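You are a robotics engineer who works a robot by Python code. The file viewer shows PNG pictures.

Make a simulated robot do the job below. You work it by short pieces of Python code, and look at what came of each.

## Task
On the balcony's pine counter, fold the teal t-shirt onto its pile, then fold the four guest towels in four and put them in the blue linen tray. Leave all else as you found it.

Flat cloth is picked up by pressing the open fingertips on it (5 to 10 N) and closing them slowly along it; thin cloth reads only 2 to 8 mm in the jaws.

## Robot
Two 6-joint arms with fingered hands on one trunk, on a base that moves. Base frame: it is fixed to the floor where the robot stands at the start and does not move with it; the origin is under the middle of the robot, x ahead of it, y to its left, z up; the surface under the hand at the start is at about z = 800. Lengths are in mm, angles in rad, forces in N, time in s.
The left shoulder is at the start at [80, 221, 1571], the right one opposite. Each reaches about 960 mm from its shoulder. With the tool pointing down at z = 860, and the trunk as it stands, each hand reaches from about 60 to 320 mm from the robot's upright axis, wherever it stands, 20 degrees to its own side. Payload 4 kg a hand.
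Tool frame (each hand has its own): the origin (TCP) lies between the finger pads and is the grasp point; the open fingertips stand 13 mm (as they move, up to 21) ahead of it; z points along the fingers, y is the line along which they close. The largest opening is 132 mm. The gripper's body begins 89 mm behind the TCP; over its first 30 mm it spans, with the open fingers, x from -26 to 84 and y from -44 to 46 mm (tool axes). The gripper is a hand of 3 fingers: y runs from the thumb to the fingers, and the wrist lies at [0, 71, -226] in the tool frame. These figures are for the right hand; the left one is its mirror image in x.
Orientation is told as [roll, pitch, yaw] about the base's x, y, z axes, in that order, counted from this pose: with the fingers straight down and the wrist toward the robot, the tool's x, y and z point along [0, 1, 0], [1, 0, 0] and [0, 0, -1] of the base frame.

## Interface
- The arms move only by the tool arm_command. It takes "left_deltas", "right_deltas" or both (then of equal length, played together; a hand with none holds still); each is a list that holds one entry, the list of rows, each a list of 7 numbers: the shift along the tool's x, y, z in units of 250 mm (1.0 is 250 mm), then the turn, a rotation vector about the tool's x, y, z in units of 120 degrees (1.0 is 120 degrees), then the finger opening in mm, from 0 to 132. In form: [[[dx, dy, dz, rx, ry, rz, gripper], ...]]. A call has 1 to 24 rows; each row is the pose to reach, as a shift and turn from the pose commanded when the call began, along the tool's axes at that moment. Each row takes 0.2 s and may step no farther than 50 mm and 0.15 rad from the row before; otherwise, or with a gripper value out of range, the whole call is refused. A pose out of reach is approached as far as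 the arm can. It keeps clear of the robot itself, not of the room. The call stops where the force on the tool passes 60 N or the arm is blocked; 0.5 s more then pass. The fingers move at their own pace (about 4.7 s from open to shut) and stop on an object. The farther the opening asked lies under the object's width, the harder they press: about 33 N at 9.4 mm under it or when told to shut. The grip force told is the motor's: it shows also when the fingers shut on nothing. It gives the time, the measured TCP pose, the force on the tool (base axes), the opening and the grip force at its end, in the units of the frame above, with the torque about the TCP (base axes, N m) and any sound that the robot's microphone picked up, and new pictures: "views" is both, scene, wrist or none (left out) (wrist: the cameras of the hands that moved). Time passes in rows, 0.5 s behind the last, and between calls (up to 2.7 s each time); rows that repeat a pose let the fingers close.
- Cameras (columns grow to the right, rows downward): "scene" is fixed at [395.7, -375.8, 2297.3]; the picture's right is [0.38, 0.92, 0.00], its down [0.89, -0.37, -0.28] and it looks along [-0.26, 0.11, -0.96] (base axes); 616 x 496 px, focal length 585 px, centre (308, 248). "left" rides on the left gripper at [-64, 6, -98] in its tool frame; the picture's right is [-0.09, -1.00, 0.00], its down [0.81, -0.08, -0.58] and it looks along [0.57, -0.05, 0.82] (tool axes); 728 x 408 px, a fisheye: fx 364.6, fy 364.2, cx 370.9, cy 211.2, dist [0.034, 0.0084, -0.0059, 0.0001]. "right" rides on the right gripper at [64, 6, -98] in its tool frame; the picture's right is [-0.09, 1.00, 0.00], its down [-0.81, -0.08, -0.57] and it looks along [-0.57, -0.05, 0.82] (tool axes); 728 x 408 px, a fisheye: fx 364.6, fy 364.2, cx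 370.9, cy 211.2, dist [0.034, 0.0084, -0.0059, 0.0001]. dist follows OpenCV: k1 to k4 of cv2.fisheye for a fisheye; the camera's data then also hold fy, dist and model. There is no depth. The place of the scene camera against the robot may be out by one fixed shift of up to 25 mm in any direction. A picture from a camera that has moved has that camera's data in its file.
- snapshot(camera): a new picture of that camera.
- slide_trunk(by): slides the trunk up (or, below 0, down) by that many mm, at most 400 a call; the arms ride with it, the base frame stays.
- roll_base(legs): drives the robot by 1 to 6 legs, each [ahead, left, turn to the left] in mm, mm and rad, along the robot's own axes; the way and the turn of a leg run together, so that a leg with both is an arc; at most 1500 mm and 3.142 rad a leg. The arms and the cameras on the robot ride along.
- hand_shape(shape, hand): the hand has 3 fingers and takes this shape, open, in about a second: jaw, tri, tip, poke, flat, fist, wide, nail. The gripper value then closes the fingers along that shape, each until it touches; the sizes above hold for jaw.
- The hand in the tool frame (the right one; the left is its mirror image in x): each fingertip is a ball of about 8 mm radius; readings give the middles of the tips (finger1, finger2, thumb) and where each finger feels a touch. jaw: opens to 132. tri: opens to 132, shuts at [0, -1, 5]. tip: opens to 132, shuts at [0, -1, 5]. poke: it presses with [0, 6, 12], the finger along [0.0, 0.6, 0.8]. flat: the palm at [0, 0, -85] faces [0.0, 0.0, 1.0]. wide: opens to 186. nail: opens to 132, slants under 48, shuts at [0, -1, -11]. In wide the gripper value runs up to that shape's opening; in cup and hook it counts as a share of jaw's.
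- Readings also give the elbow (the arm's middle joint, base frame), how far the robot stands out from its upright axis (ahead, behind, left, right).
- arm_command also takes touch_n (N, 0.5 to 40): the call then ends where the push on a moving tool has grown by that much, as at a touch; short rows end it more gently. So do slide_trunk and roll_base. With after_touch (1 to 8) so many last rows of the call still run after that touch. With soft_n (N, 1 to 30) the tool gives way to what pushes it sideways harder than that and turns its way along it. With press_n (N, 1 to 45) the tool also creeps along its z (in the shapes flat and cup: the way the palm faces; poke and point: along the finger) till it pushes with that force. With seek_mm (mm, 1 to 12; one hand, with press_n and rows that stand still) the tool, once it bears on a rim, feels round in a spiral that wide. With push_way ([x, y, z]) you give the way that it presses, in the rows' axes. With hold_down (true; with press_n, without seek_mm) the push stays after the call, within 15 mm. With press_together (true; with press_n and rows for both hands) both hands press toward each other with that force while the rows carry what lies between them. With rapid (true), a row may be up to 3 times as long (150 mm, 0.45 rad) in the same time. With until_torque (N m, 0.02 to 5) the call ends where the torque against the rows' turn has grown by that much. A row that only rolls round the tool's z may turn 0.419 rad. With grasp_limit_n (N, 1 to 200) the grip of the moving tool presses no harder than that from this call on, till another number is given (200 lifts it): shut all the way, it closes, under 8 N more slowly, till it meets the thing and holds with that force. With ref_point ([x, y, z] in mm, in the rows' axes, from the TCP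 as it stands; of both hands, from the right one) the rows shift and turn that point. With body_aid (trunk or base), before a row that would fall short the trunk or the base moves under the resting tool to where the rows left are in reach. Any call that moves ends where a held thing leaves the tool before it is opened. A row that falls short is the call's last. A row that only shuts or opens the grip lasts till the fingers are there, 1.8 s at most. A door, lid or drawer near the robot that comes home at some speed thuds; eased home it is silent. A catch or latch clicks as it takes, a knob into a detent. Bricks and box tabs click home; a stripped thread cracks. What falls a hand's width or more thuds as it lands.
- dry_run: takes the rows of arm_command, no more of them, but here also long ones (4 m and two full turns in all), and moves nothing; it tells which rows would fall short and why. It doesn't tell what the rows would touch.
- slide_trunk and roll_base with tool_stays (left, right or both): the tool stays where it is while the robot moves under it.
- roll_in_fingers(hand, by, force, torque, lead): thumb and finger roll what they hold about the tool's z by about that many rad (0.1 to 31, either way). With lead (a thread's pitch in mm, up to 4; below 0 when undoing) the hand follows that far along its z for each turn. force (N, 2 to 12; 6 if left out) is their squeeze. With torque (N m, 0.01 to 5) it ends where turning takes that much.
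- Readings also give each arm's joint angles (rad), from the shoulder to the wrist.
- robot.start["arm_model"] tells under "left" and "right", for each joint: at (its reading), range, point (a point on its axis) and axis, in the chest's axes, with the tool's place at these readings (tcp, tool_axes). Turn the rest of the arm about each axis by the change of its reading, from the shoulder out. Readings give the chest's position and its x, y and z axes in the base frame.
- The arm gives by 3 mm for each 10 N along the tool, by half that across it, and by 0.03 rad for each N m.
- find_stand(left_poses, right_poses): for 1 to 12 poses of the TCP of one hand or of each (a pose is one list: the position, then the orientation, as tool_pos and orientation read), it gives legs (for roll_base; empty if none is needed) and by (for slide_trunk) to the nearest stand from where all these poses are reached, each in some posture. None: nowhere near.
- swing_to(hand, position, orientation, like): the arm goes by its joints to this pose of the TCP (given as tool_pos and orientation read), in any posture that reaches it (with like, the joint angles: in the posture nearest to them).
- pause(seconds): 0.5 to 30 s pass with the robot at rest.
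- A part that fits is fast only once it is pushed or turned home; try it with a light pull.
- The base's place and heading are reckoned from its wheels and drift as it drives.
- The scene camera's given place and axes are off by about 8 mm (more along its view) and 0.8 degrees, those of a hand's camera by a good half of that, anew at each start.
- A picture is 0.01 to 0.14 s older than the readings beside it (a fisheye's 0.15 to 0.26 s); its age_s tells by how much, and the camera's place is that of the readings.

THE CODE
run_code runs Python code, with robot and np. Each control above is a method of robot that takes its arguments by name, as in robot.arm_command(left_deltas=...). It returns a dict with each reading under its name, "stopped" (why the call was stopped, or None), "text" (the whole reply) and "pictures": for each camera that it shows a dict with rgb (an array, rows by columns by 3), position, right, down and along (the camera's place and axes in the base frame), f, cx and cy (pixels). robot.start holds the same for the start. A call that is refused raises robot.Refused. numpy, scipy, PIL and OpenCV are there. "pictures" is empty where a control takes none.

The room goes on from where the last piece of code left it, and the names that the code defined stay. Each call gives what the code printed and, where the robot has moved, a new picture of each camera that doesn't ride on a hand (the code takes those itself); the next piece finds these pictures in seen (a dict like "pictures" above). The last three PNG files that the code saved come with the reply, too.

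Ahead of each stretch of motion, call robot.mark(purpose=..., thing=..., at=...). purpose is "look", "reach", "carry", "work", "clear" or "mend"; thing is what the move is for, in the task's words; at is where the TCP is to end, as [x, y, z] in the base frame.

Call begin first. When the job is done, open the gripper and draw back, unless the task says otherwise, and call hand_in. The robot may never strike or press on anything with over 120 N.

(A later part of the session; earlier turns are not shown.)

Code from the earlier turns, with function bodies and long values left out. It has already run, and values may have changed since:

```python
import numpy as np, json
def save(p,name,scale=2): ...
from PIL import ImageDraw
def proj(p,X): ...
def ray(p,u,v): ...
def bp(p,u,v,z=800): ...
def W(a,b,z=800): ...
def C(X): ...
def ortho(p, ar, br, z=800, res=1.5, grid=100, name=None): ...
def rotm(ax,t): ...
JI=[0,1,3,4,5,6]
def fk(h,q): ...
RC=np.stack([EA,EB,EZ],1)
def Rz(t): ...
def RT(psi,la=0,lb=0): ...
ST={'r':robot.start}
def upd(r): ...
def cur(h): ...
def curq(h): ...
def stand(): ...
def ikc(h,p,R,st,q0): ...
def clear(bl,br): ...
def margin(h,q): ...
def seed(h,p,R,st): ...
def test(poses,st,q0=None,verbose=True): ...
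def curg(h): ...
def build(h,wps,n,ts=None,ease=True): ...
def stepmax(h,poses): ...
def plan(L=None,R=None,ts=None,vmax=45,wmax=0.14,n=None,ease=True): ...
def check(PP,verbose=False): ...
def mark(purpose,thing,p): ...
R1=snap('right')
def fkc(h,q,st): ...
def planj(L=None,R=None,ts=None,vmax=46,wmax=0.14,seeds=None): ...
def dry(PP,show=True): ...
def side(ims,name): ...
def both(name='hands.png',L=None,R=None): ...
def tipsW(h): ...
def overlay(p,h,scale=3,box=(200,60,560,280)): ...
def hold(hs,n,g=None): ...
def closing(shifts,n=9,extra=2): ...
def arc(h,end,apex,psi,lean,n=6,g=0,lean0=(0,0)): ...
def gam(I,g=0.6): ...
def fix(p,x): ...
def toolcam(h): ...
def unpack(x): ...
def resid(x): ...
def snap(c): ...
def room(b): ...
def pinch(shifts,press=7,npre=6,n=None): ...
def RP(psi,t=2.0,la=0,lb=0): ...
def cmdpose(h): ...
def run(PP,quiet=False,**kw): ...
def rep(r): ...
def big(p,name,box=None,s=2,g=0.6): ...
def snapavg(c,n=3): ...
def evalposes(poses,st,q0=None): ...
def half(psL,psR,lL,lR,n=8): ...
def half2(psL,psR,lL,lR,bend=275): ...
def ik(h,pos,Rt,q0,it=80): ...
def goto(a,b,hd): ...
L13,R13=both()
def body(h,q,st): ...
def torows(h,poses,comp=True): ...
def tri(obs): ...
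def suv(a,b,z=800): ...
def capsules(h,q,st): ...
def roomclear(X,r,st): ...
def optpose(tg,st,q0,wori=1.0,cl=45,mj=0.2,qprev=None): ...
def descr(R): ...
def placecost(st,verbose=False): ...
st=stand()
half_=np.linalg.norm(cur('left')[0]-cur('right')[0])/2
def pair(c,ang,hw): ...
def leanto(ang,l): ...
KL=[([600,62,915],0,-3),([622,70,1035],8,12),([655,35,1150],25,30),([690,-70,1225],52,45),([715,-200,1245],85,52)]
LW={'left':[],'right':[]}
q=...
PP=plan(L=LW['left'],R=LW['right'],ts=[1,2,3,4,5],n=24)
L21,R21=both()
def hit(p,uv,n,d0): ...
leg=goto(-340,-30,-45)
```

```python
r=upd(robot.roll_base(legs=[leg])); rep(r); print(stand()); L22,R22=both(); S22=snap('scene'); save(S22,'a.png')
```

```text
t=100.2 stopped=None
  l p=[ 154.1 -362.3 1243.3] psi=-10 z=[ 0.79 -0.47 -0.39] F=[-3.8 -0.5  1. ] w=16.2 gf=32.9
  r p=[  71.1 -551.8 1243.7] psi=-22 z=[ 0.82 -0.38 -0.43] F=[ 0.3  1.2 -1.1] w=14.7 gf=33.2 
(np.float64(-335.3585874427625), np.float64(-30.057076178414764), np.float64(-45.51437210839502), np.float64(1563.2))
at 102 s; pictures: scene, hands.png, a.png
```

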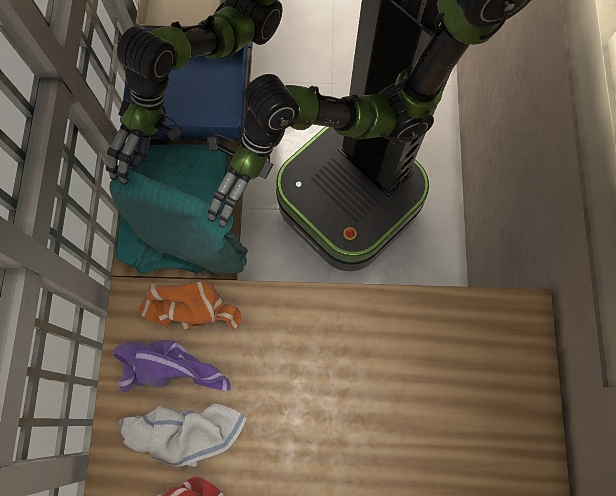

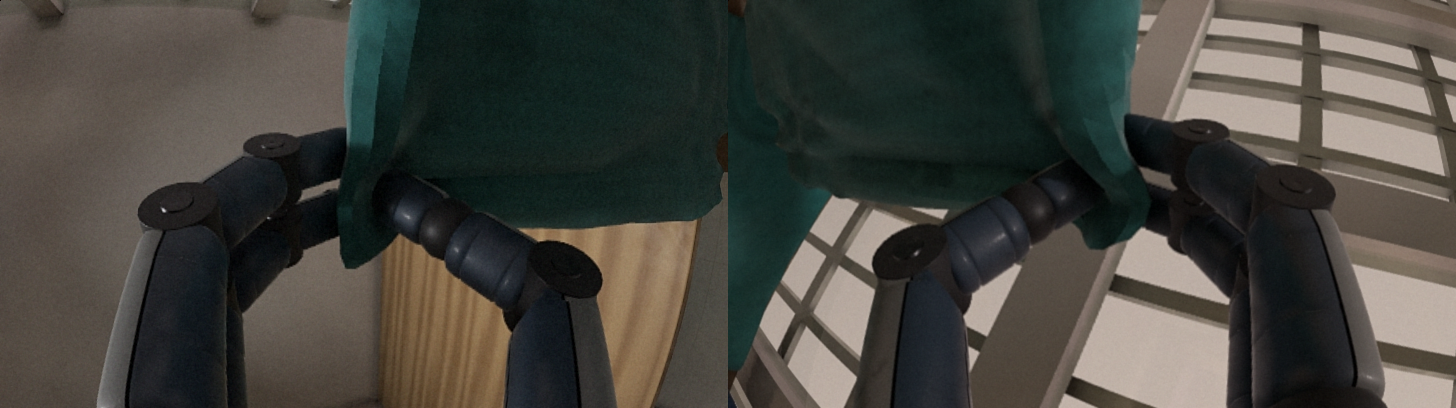

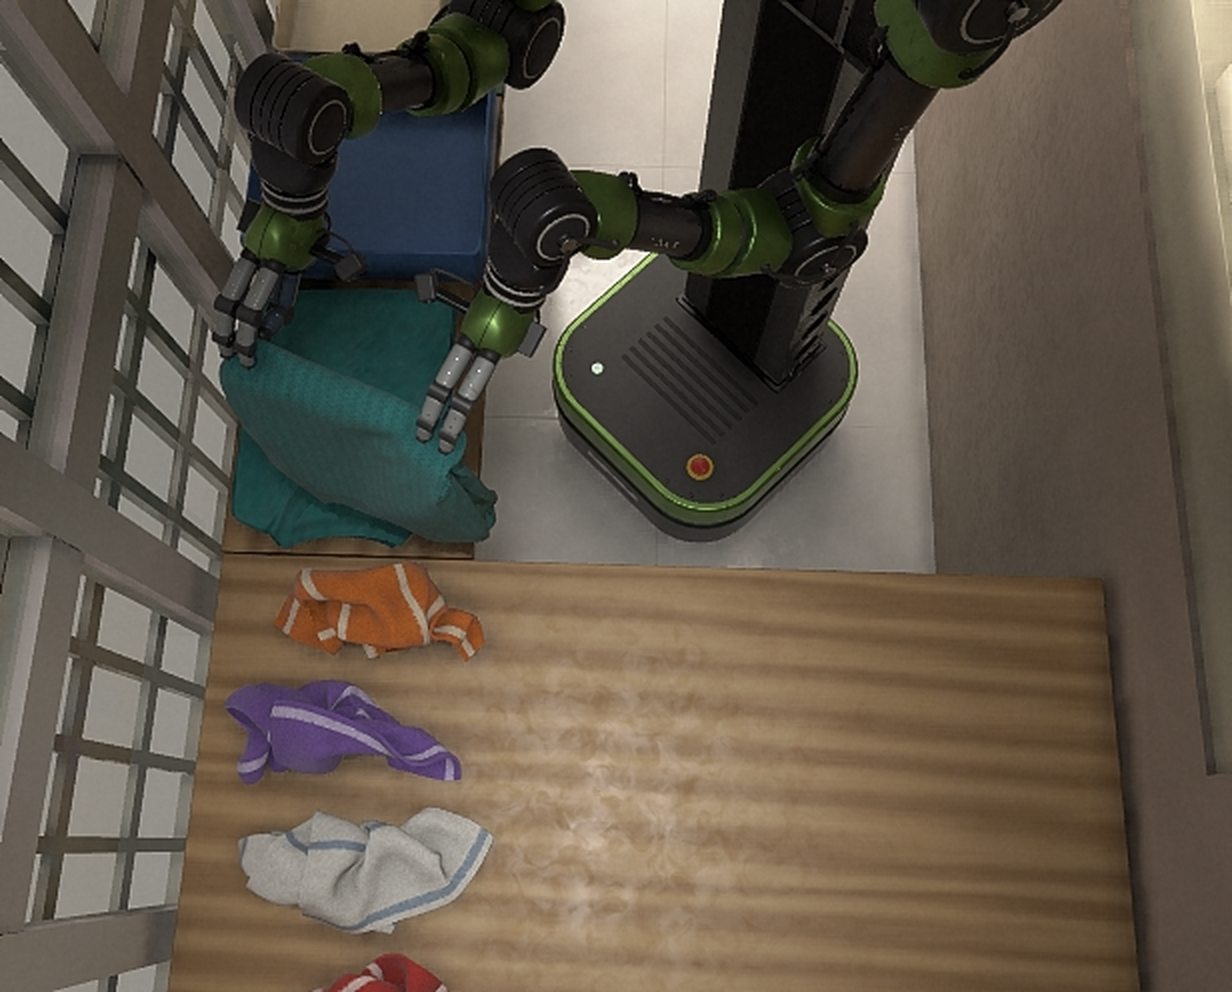

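```python
S22=snapavg('scene',5)
def sceneover(Sx,box,s=5,pts=None,name='a.png'):
    I=big(Sx,None,box,s,0.7); d=ImageDraw.Draw(I)
    P_=[X for h in ('left','right') for X in tipsW(h)] if pts is None else pts
    for X in P_:
        u,v=proj(Sx,X)+0.5; rad=8/np.linalg.norm(X-Sx['position'])*Sx['f']*s; u=(u-box[0])*s; v=(v-box[1])*s; d.ellipse([u-rad,v-rad,u+rad,v+rad],outline=(255,255,0))
    if name: I.save(name)
    return I
sceneover(S22,(90,110,270,290),6)
gam(ortho(S22,(-700,50),(-400,400),z=210,res=1,grid=100),0.7).save('b.png')
print(ST['r']['robot x, y, heading'], C(np.r_[ST['r']['robot x, y, heading'][:2],0]))
```

```text
[-319.7, 114.0, -1.215] [-338.38275894  -26.48015198    0.        ]
at 102 s; pictures: a.png, b.png
```

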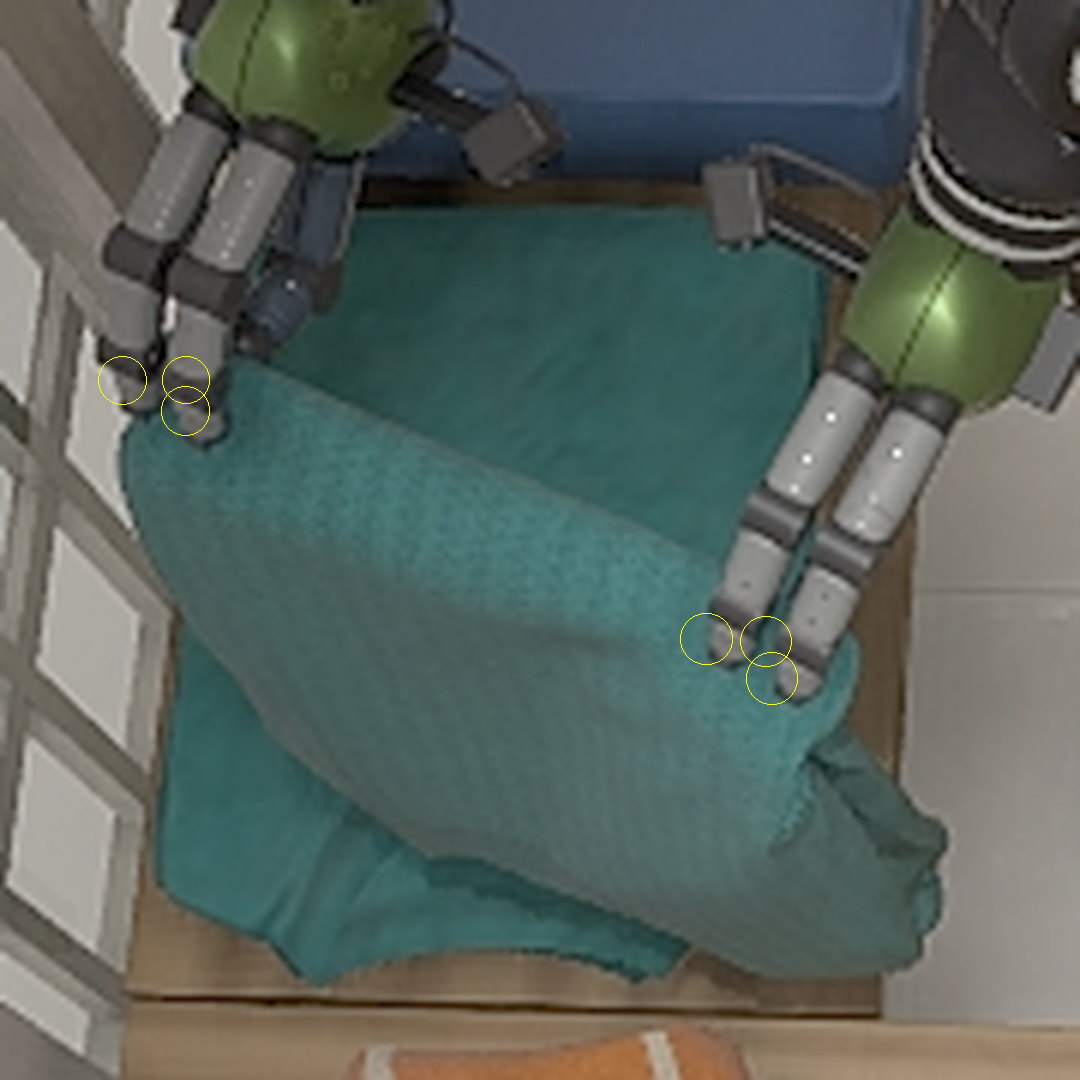

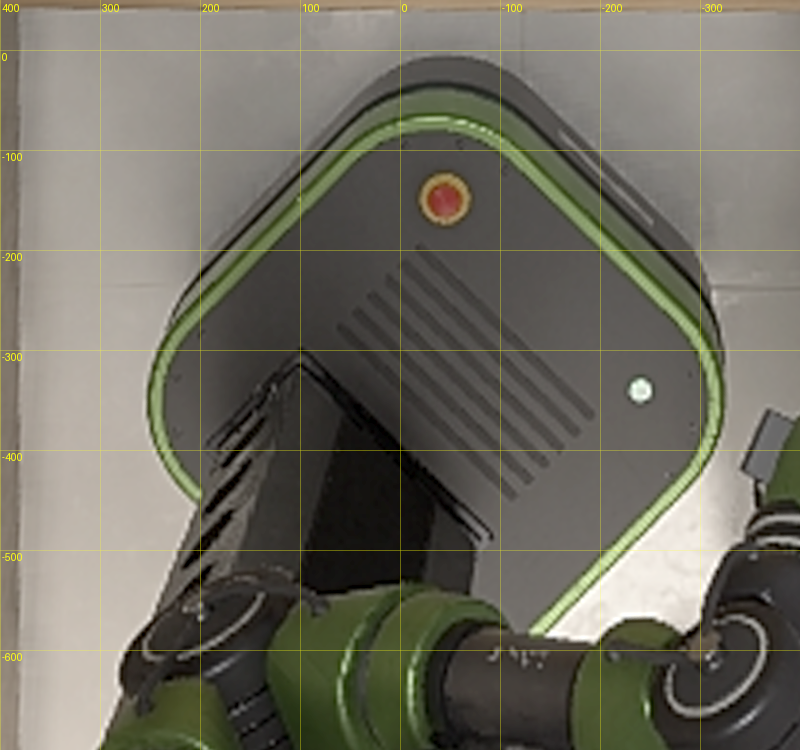

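```python
def roomclear(X,r,st): return np.minimum.reduce([436-X[:,1],972-X[:,0],X[:,1]+707])-r
st=stand(); q={h:curq(h) for h in ('left','right')}
KL=[([150,-505,1232],80,55),([160,-541,1198],89,45),([115,-542,1138],89,42),([20,-544,1040],89,38),([-80,-547,948],89,38),([-160,-549,868],89,38)]
LW={'left':[],'right':[]}
for c,ang,l in KL:
    pl,pr=pair(c,ang,half_); Ri=RT(-90+ang,*leanto(ang,l))
    q,cost=optpose({'left':(pl,Ri),'right':(pr,Ri)},st,q,cl=40,mj=0.15)
    for h,p_ in (('left',pl),('right',pr)): LW[h].append((p_,fkc(h,q[h],st)[1],0))
    print(round(cost),[(fkc(h,q[h],st)[0].round(),descr(fkc(h,q[h],st)[1])) for h in q],round(clear(body('left',q['left'],st),body('right',q['right'],st))))
PP=plan(L=LW['left'][:2],R=LW['right'][:2],ts=[1.2,2],n=9); w=check(PP); ok=dry(PP,False); print(stepmax('left',PP['left']),stepmax('right',PP['right']))
if ok and w['W']>0:
    r=run(PP); S23=snap('scene'); sceneover(S23,(90,130,270,330),5); both()
```

```text
14 [(array([ 168., -403., 1232.]), (-8, -63, 19)), (array([ 132., -607., 1232.]), (-10, -56, 10))] 47
15 [(array([ 162., -438., 1198.]), (4, -54, 10)), (array([ 158., -644., 1198.]), (-1, -45, 4))] 47
10 [(array([ 117., -439., 1138.]), (3, -47, 7)), (array([ 113., -645., 1138.]), (-1, -42, 4))] 41
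7 [(array([  22., -440., 1040.]), (-2, -38, 6)), (array([  18., -647., 1040.]), (0, -38, 4))] 40
8 [(array([ -78., -443.,  948.]), (-1, -35, 6)), (array([ -82., -650.,  948.]), (0, -40, 5))] 38
12 [(array([-158., -446.,  868.]), (-1, -29, 5)), (array([-162., -652.,  868.]), (-1, -42, 6))] 38
rows 9 {'e': 0.27, 'clr': 45.67, 'm': 0.13, 'L': 311.0, 'B': 790.0, 'W': 11.0, 'Z': 339.0, 'dq': 0.13} {'left': array([-0.5,  0.4,  1.8, -0.2, -1.9,  1.2]), 'right': array([-0.1,  0.8,  1.1,  0. , -1.8, -0.6])}
[np.float64(14.320143710498188), np.float64(0.07970651996001271)] [np.float64(19.41973070286501), np.float64(0.08191128834470068)]
t=104.7 stopped=None
  l p=[ 160.  -437.4 1198.4] psi=14 z=[ 0.81 -0.15 -0.57] F=[-1.6 -0.3  1.5] w=15.9 gf=33.4
  r p=[ 157.1 -643.8 1198.3] psi=-0 z=[ 0.71 -0.05 -0.71] F=[-0.   1.  -0.8] w=14.1 gf=33.2
at 105 s; pictures: scene, a.png, hands.png
```

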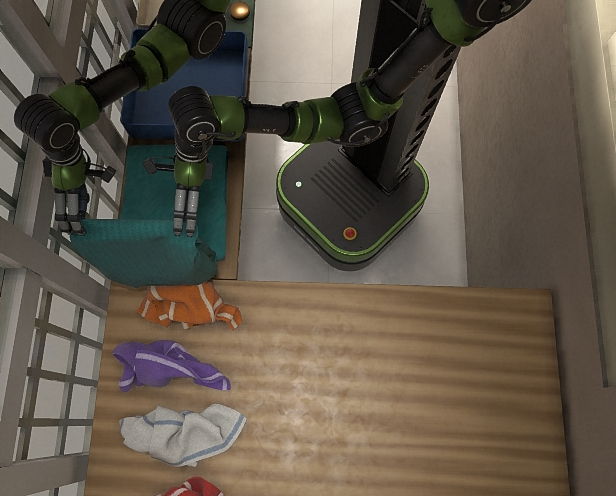

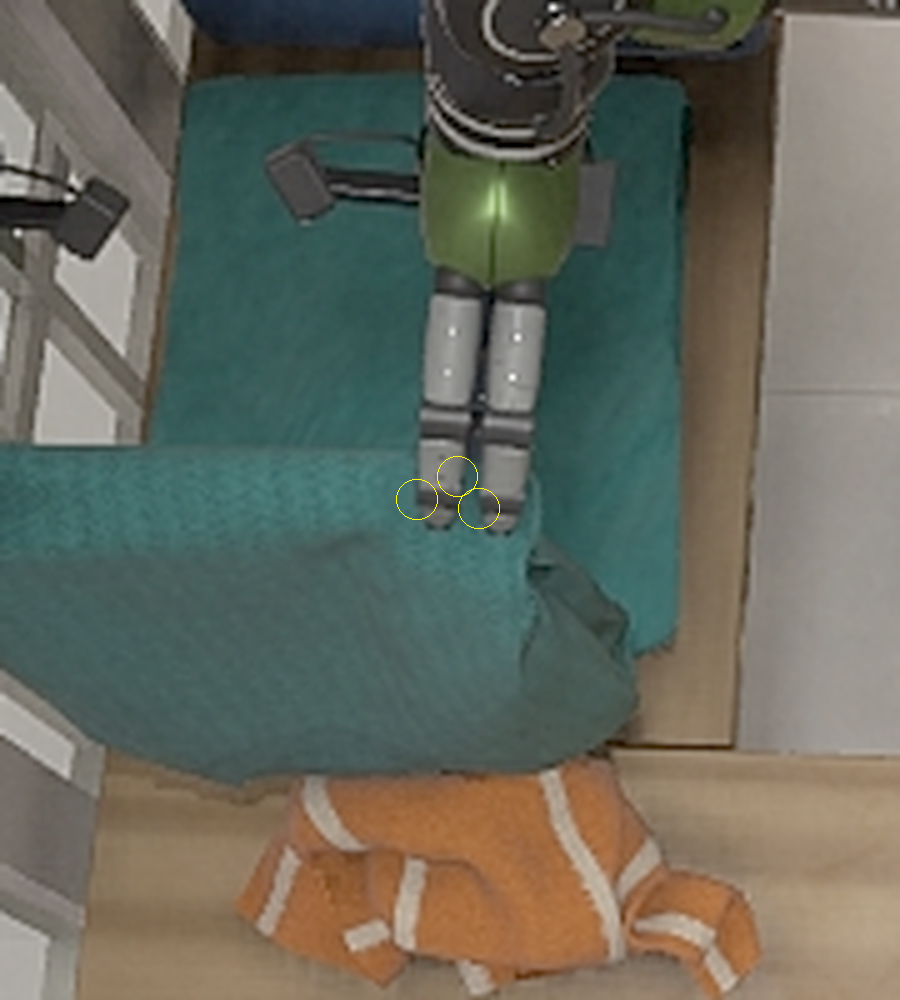

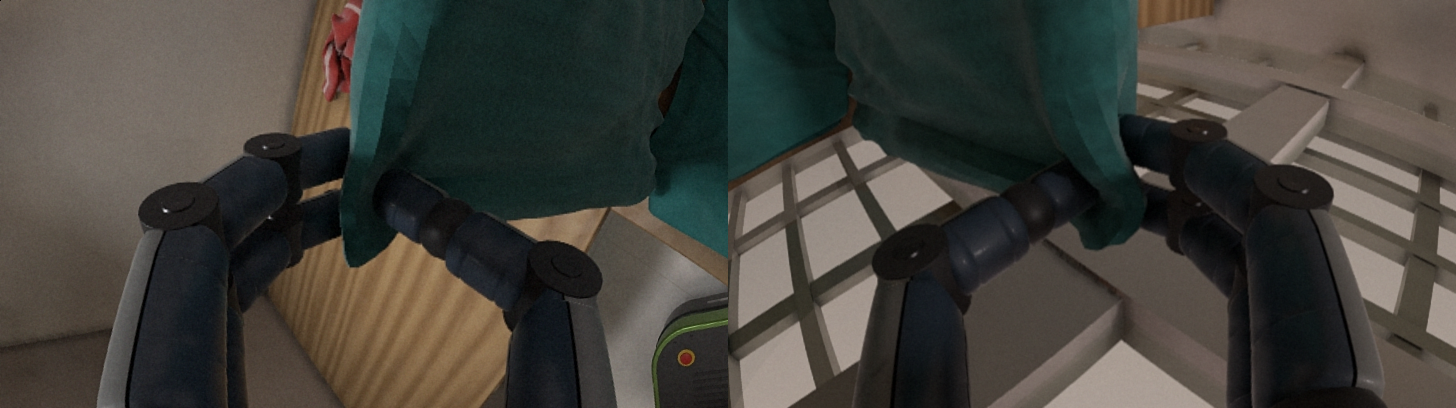

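```python
PP=plan(L=LW['left'][2:],R=LW['right'][2:],ts=[75,210,345,460],n=20); w=check(PP); ok=dry(PP,False)
if ok and w['W']>0:
    r=run(PP); S24=snapavg('scene'); sceneover(S24,(90,110,270,310),5); both()
    gam(ortho(S24,(-260,240),(-740,-340),z=850,res=0.5,grid=50),0.7).save('b.png')
```

```text
rows 20 {'e': 0.29, 'clr': 37.01, 'm': 0.14, 'L': 312.0, 'B': 799.0, 'W': 10.0, 'Z': 109.0, 'dq': 0.07} {'left': array([-0.9,  0.4,  0.9,  0.2, -1.2,  1.6]), 'right': array([ 0.4,  0.2,  1.1,  0. , -1.2, -1.1])}
t=110.1 stopped=None
  l p=[-157.6 -446.9  868.2] psi=0 z=[ 0.49 -0.08 -0.87] F=[-0.8 -0.5  1.3] w=15.3 gf=32.8
  r p=[-161.4 -654.2  868. ] psi=2 z=[ 0.67 -0.09 -0.74] F=[1.8 0.4 0.5] w=13.8 gf=33.0 {'right_touch': [None, None, [0.3, -47.4, -66.9]]}
at 112 s; pictures: scene, a.png, hands.png, b.png
```

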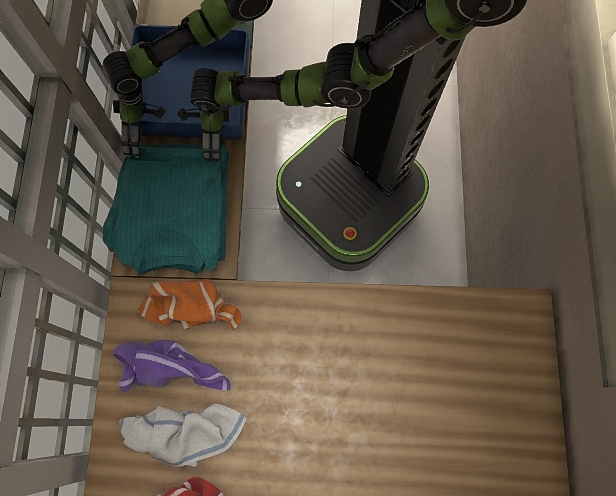

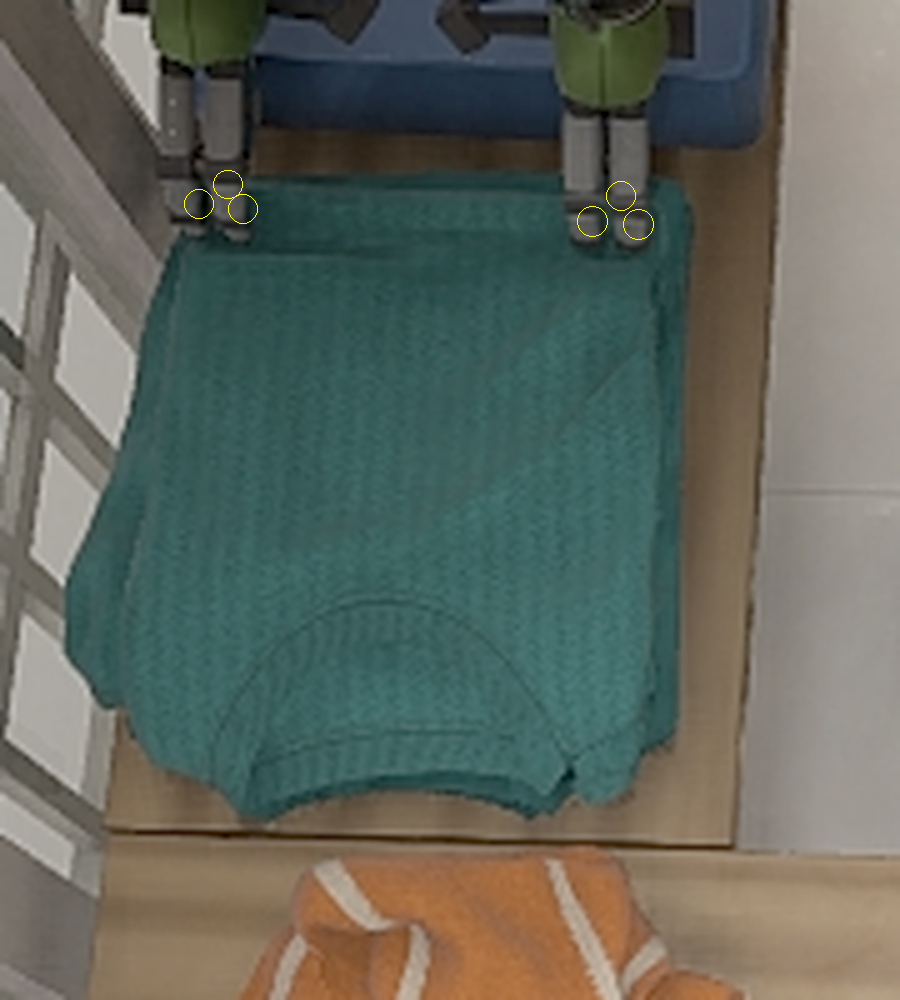

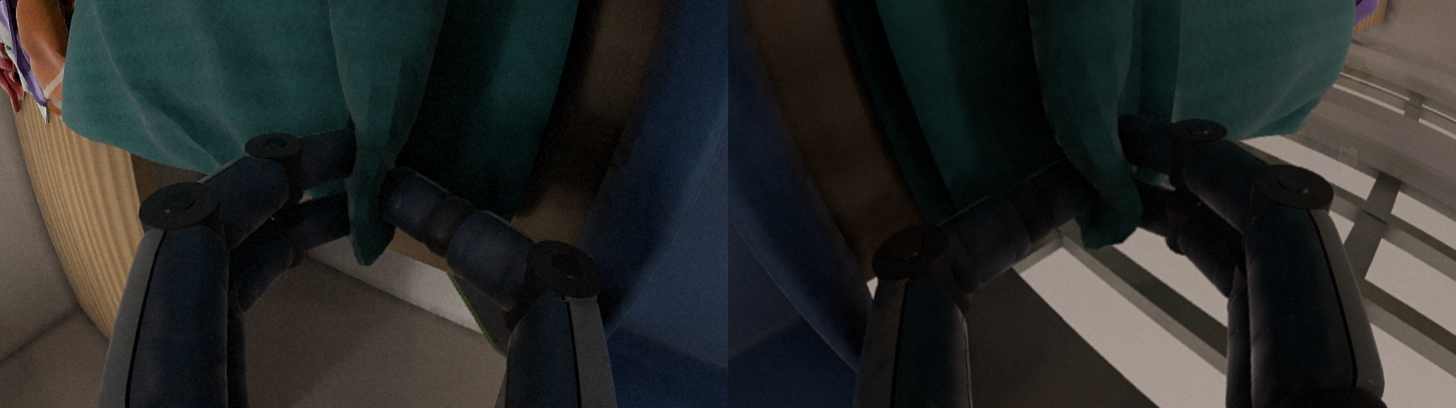

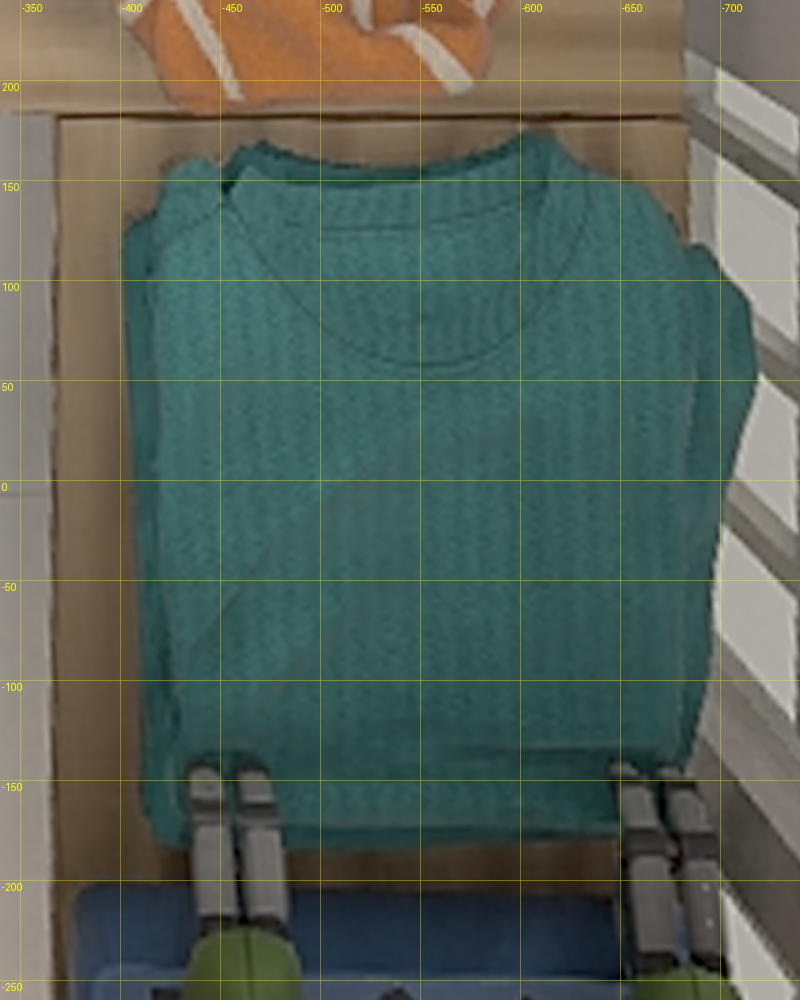

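```python
L24=snapavg('left'); R24=snapavg('right')
side([big(L24,None,(0,0,400,260),1.9),big(R24,None,(328,0,728,260),1.9)],'a.png')
for uv in [(75,5),(68,60),(62,120)]: print('L',uv,[hit(L24,uv,[1,0,0],a) for a in (0,60,120)])
for uv in [(624,10),(610,80),(577,132)]: print('R',uv,[hit(R24,uv,[1,0,0],a) for a in (0,60,120)])
for (a,b) in [(55,-718),(115,-690),(150,-655),(160,-435),(110,-418)]:
    print((a,b),[C(bp(S24,*proj(S24,W(a,b,850)),z)).round() for z in (830,850,870,890)])
```

```text
L (75, 5) [array([   0., -509.,  895.]), array([  60., -511.,  875.]), array([ 120., -514.,  854.])]
L (68, 60) [array([   0., -482.,  901.]), array([  60., -477.,  882.]), array([ 120., -471.,  864.])]
L (62, 120) [array([  -0., -453.,  909.]), array([  60., -439.,  893.]), array([ 120., -425.,  877.])]
R (624, 10) [array([   0., -610.,  898.]), array([  60., -616.,  886.]), array([ 120., -622.,  874.])]
R (610, 80) [array([   0., -652.,  898.]), array([  60., -669.,  886.]), array([ 120., -687.,  874.])]
R (577, 132) [array([   0., -692.,  885.]), array([  60., -721.,  870.]), array([ 120., -749.,  855.])]
(55, -718) [array([  49., -726.,  830.]), array([  55., -718.,  850.]), array([  61., -710.,  870.]), array([  68., -703.,  890.])]
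(115, -690) [array([ 110., -697.,  830.]), array([ 115., -690.,  850.]), array([ 121., -683.,  870.]), array([ 126., -676.,  890.])]
(150, -655) [array([ 145., -662.,  830.]), array([ 150., -655.,  850.]), array([ 155., -648.,  870.]), array([ 160., -642.,  890.])]
(160, -435) [array([ 155., -439.,  830.]), array([ 160., -435.,  850.]), array([ 165., -431.,  870.]), array([ 170., -428.,  890.])]
(110, -418) [array([ 105., -421.,  830.]), array([ 110., -418.,  850.]), array([ 116., -415.,  870.]), array([ 121., -411.,  890.])]
at 112 s; pictures: a.png
```

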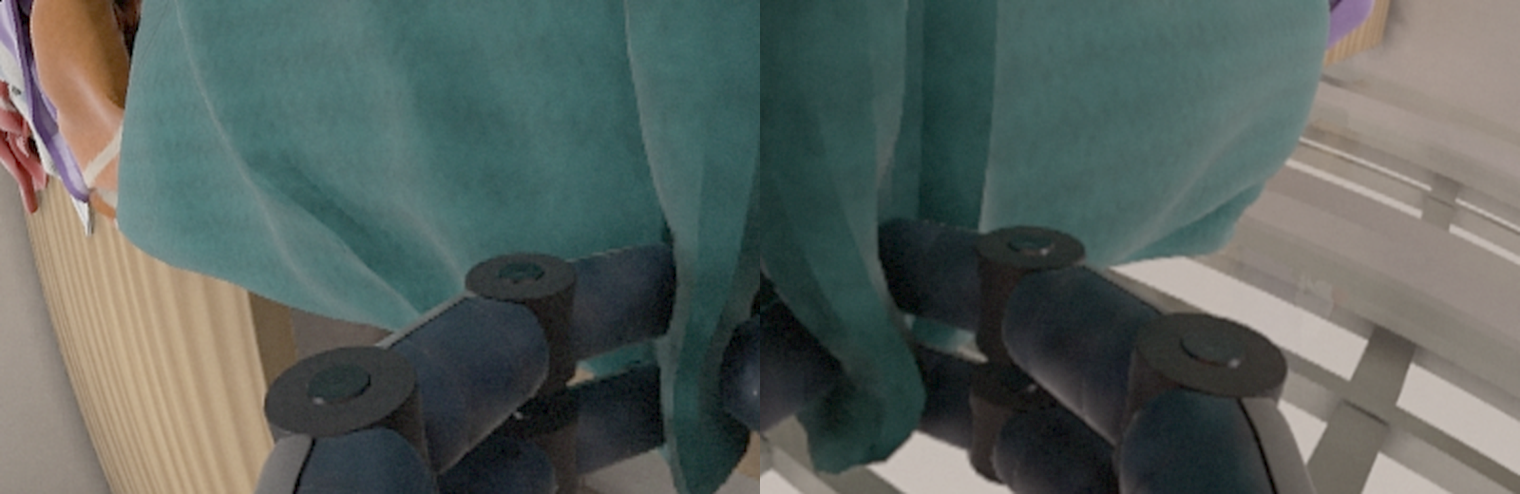

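```python
mark('clear','teal t-shirt',[-150,-545,960])
PP=plan(L=[([-156,-446,866],RT(-1,-23,6),15),([-149,-446,868],RT(-1,-21,6),36),([-148,-444,905],RT(-1,-24,7),36),([-135,-438,965],RT(-1,-32,8),36)],
        R=[([-158,-652,866],RT(-1,-34,6),14),([-151,-651,868],RT(-1,-31,6),36),([-150,-649,905],RT(-1,-34,6),36),([-138,-643,965],RT(-1,-38,6),36)],ts=[2,7,10,13],n=13,ease=False)
for h in PP: PP[h]=[(p,R,0 if i<2 else 36) for i,(p,R,g) in enumerate(PP[h])]
w=check(PP); ok=dry(PP,False)
if ok:
    r=run(PP); S25=snapavg('scene'); sceneover(S25,(90,110,270,310),5,pts=[]); L25,R25=both()
    gam(ortho(S25,(-260,240),(-740,-340),z=860,res=0.5,grid=50),0.7).save('b.png')
```

```text
rows 13 {'e': 0.19, 'clr': 31.81, 'm': 0.42, 'L': 311.0, 'B': 1041.0, 'W': 12.0, 'Z': 114.0, 'dq': 0.08} {'left': array([-0.9,  0.3,  1.4,  0.1, -1.5,  1.7]), 'right': array([ 0.3,  0.2,  1.5, -0.1, -1.6, -1. ])}
t=116.3 stopped=None
  l p=[-135.4 -438.   965. ] psi=2 z=[ 0.53 -0.13 -0.84] F=[-1.3 -0.3  0.5] w=36.3 gf=0.0
  r p=[-137.9 -643.3  965.8] psi=1 z=[ 0.62 -0.09 -0.78] F=[ 0.2  0.6 -0.7] w=36.0 gf=0.0
at 116 s; pictures: scene, a.png, hands.png, b.png
```

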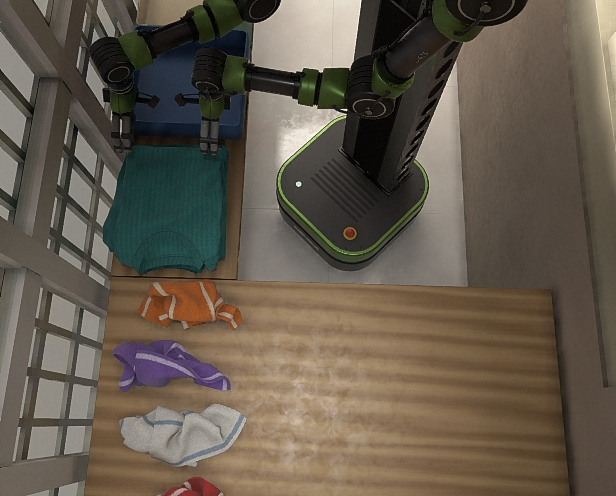

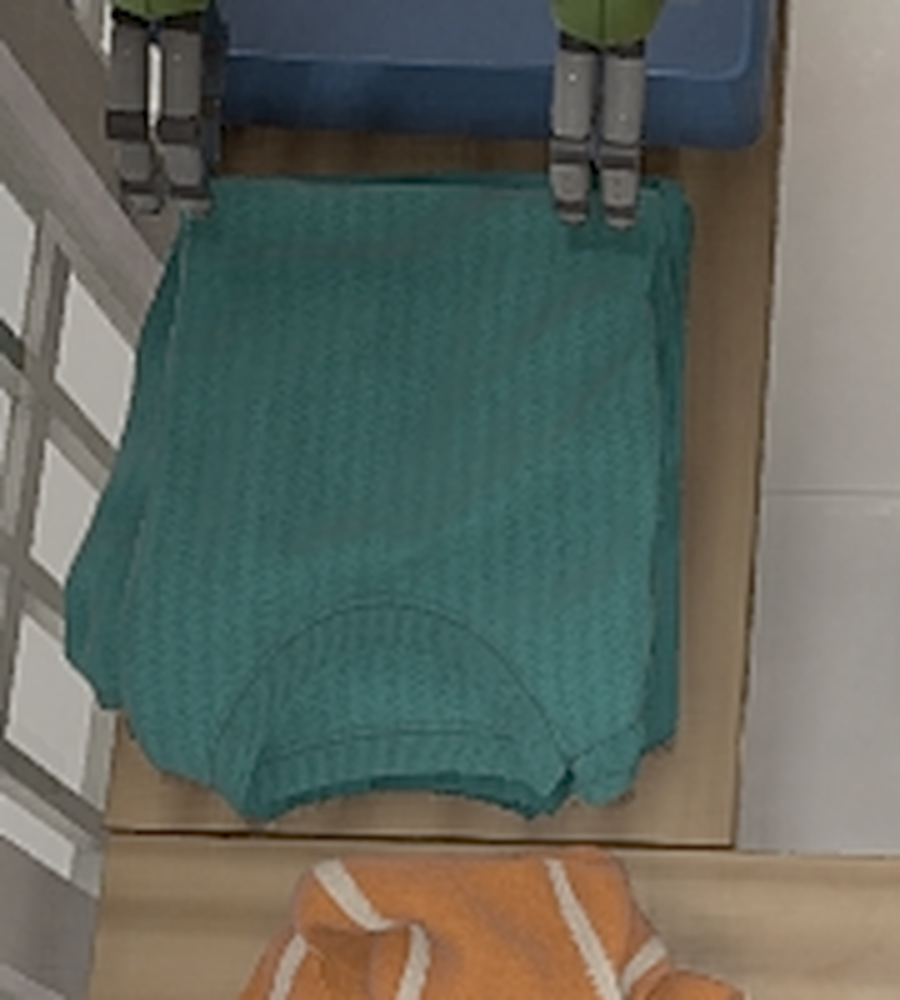

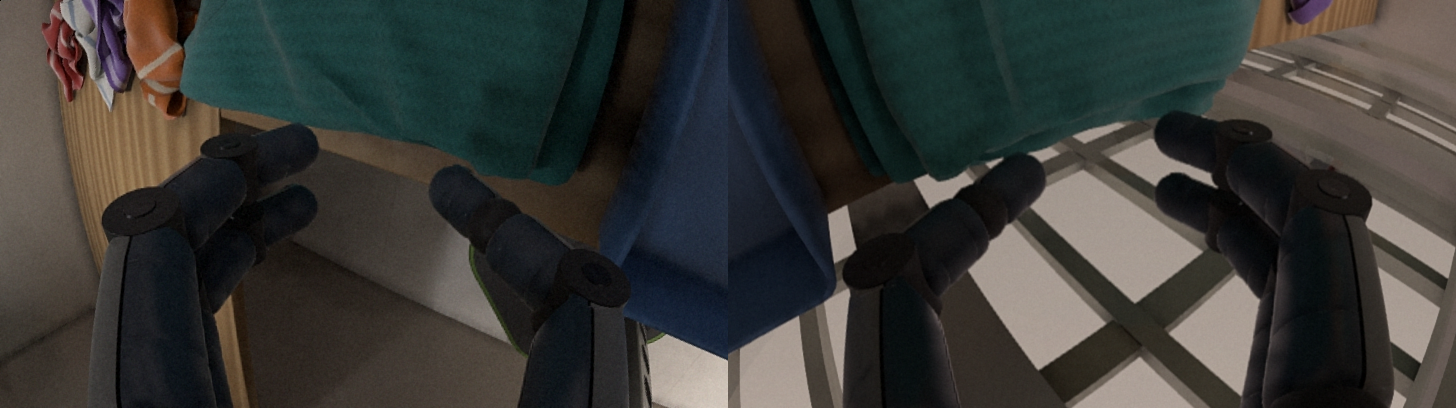

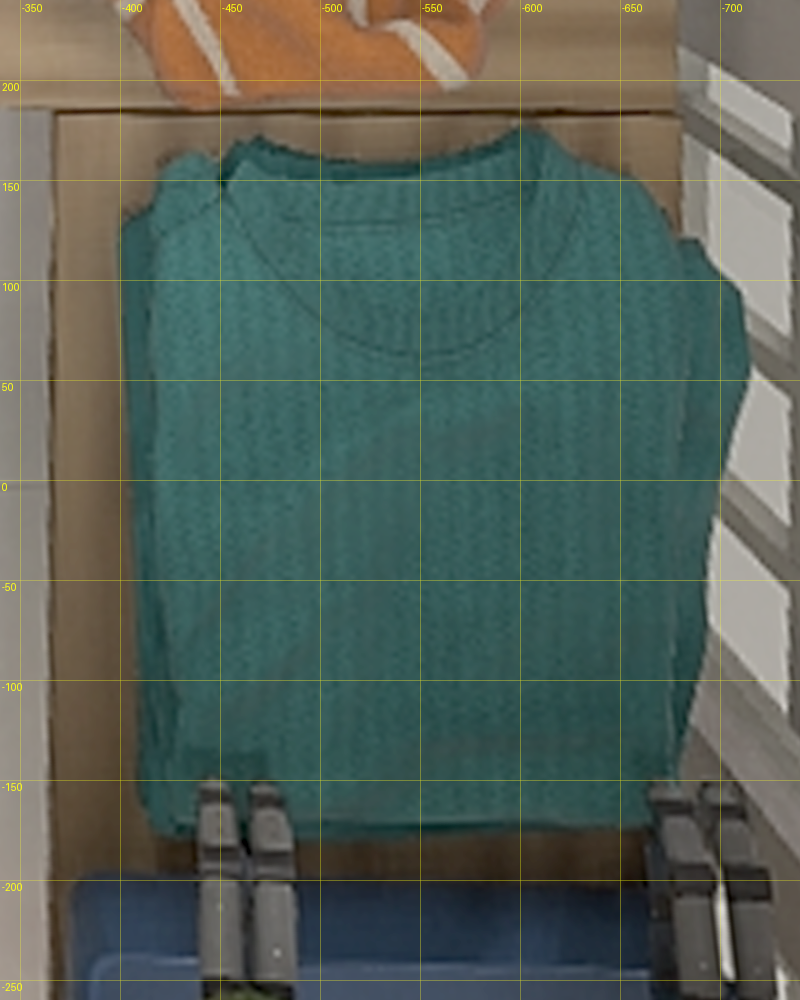

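```python
S25=snapavg('scene',8)
gam(ortho(S25,(160,480),(-700,-310),z=820,res=0.3,grid=50),0.75).save('a.png')
gam(ortho(S25,(460,720),(-700,-300),z=820,res=0.3,grid=50),0.75).save('b.png')
side([big(R1,None,(0,80,280,360),2.6),big(R13,None,(0,0,450,280),2)],'c.png')
```

```text
at 116 s; pictures: a.png, b.png, c.png
```

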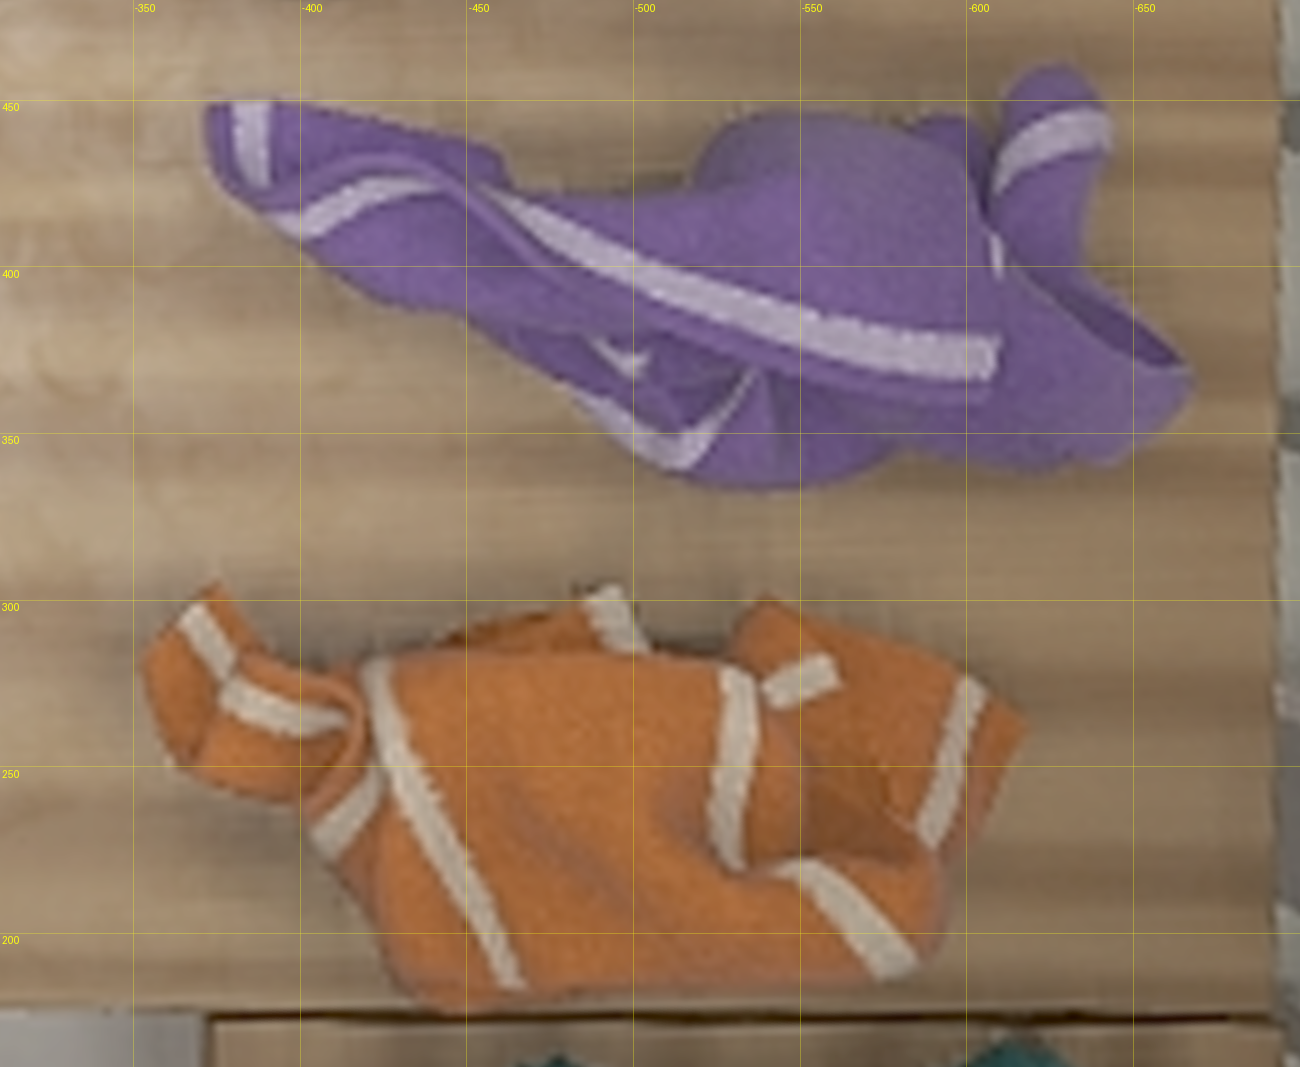

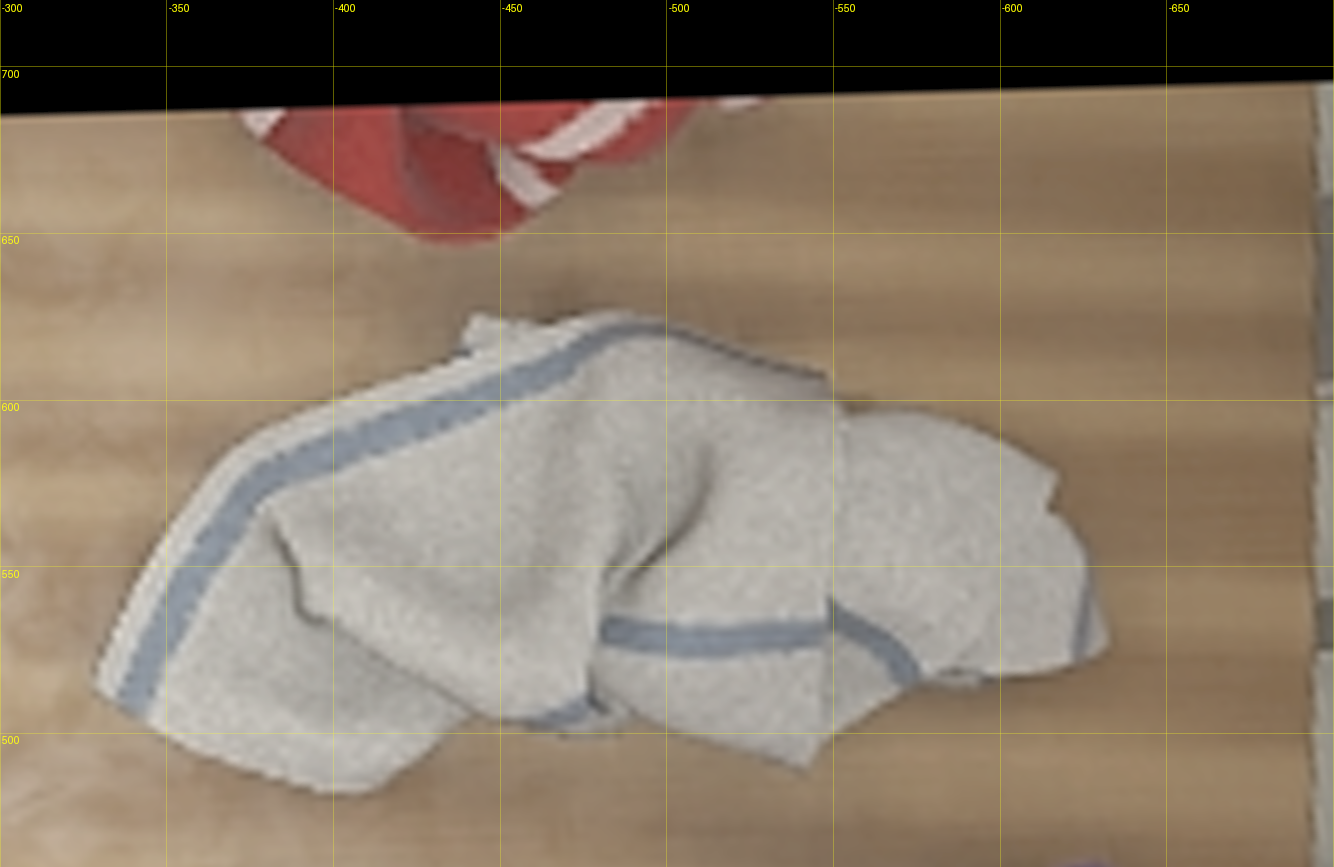

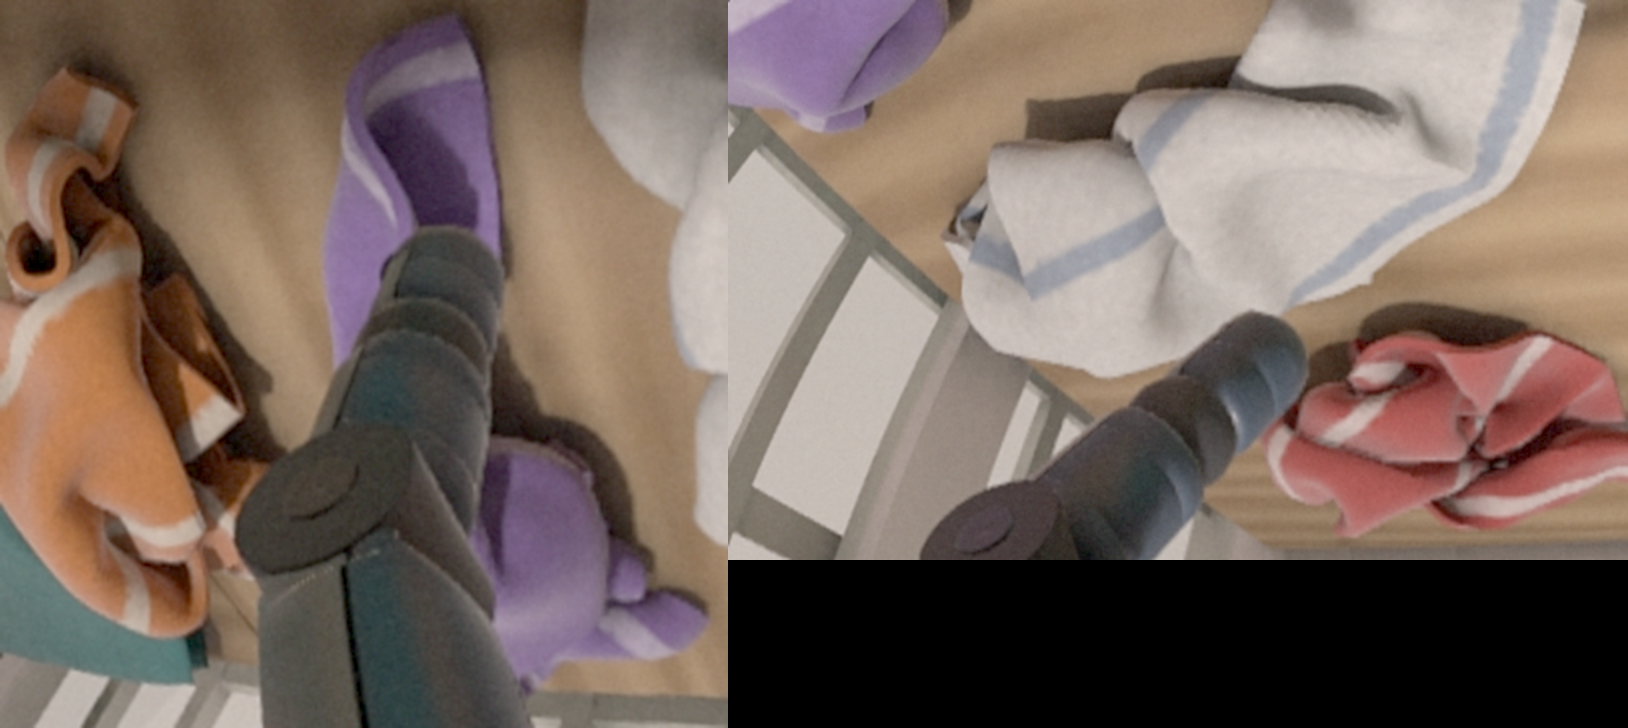

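```python
mark('reach','white guest towel',[520,-345,815])
leg=goto(145,-45,-20); print(leg)
r=upd(robot.roll_base(legs=[leg])); rep(r); print(stand())
L26,R26=both(); S26=snapavg('scene'); sceneover(S26,(60,330,330,496),4)
```

```text
[419.99329382697357, 248.01824683968385, 0.4453097998705007]
t=119.7 stopped=None
  l p=[ 509.4 -324.6  964.7] psi=28 z=[ 0.53  0.12 -0.84] F=[-1.6 -0.7  0.9] w=36.3 gf=0.0
  r p=[ 598.3 -509.1  965.6] psi=27 z=[ 0.59  0.19 -0.78] F=[ 0.2  0.6 -0.3] w=36.0 gf=0.0 
(np.float64(148.06441127768306), np.float64(-49.12260287274201), np.float64(-19.215609311890233), np.float64(1563.2))
at 120 s; pictures: scene, hands.png, a.png
```

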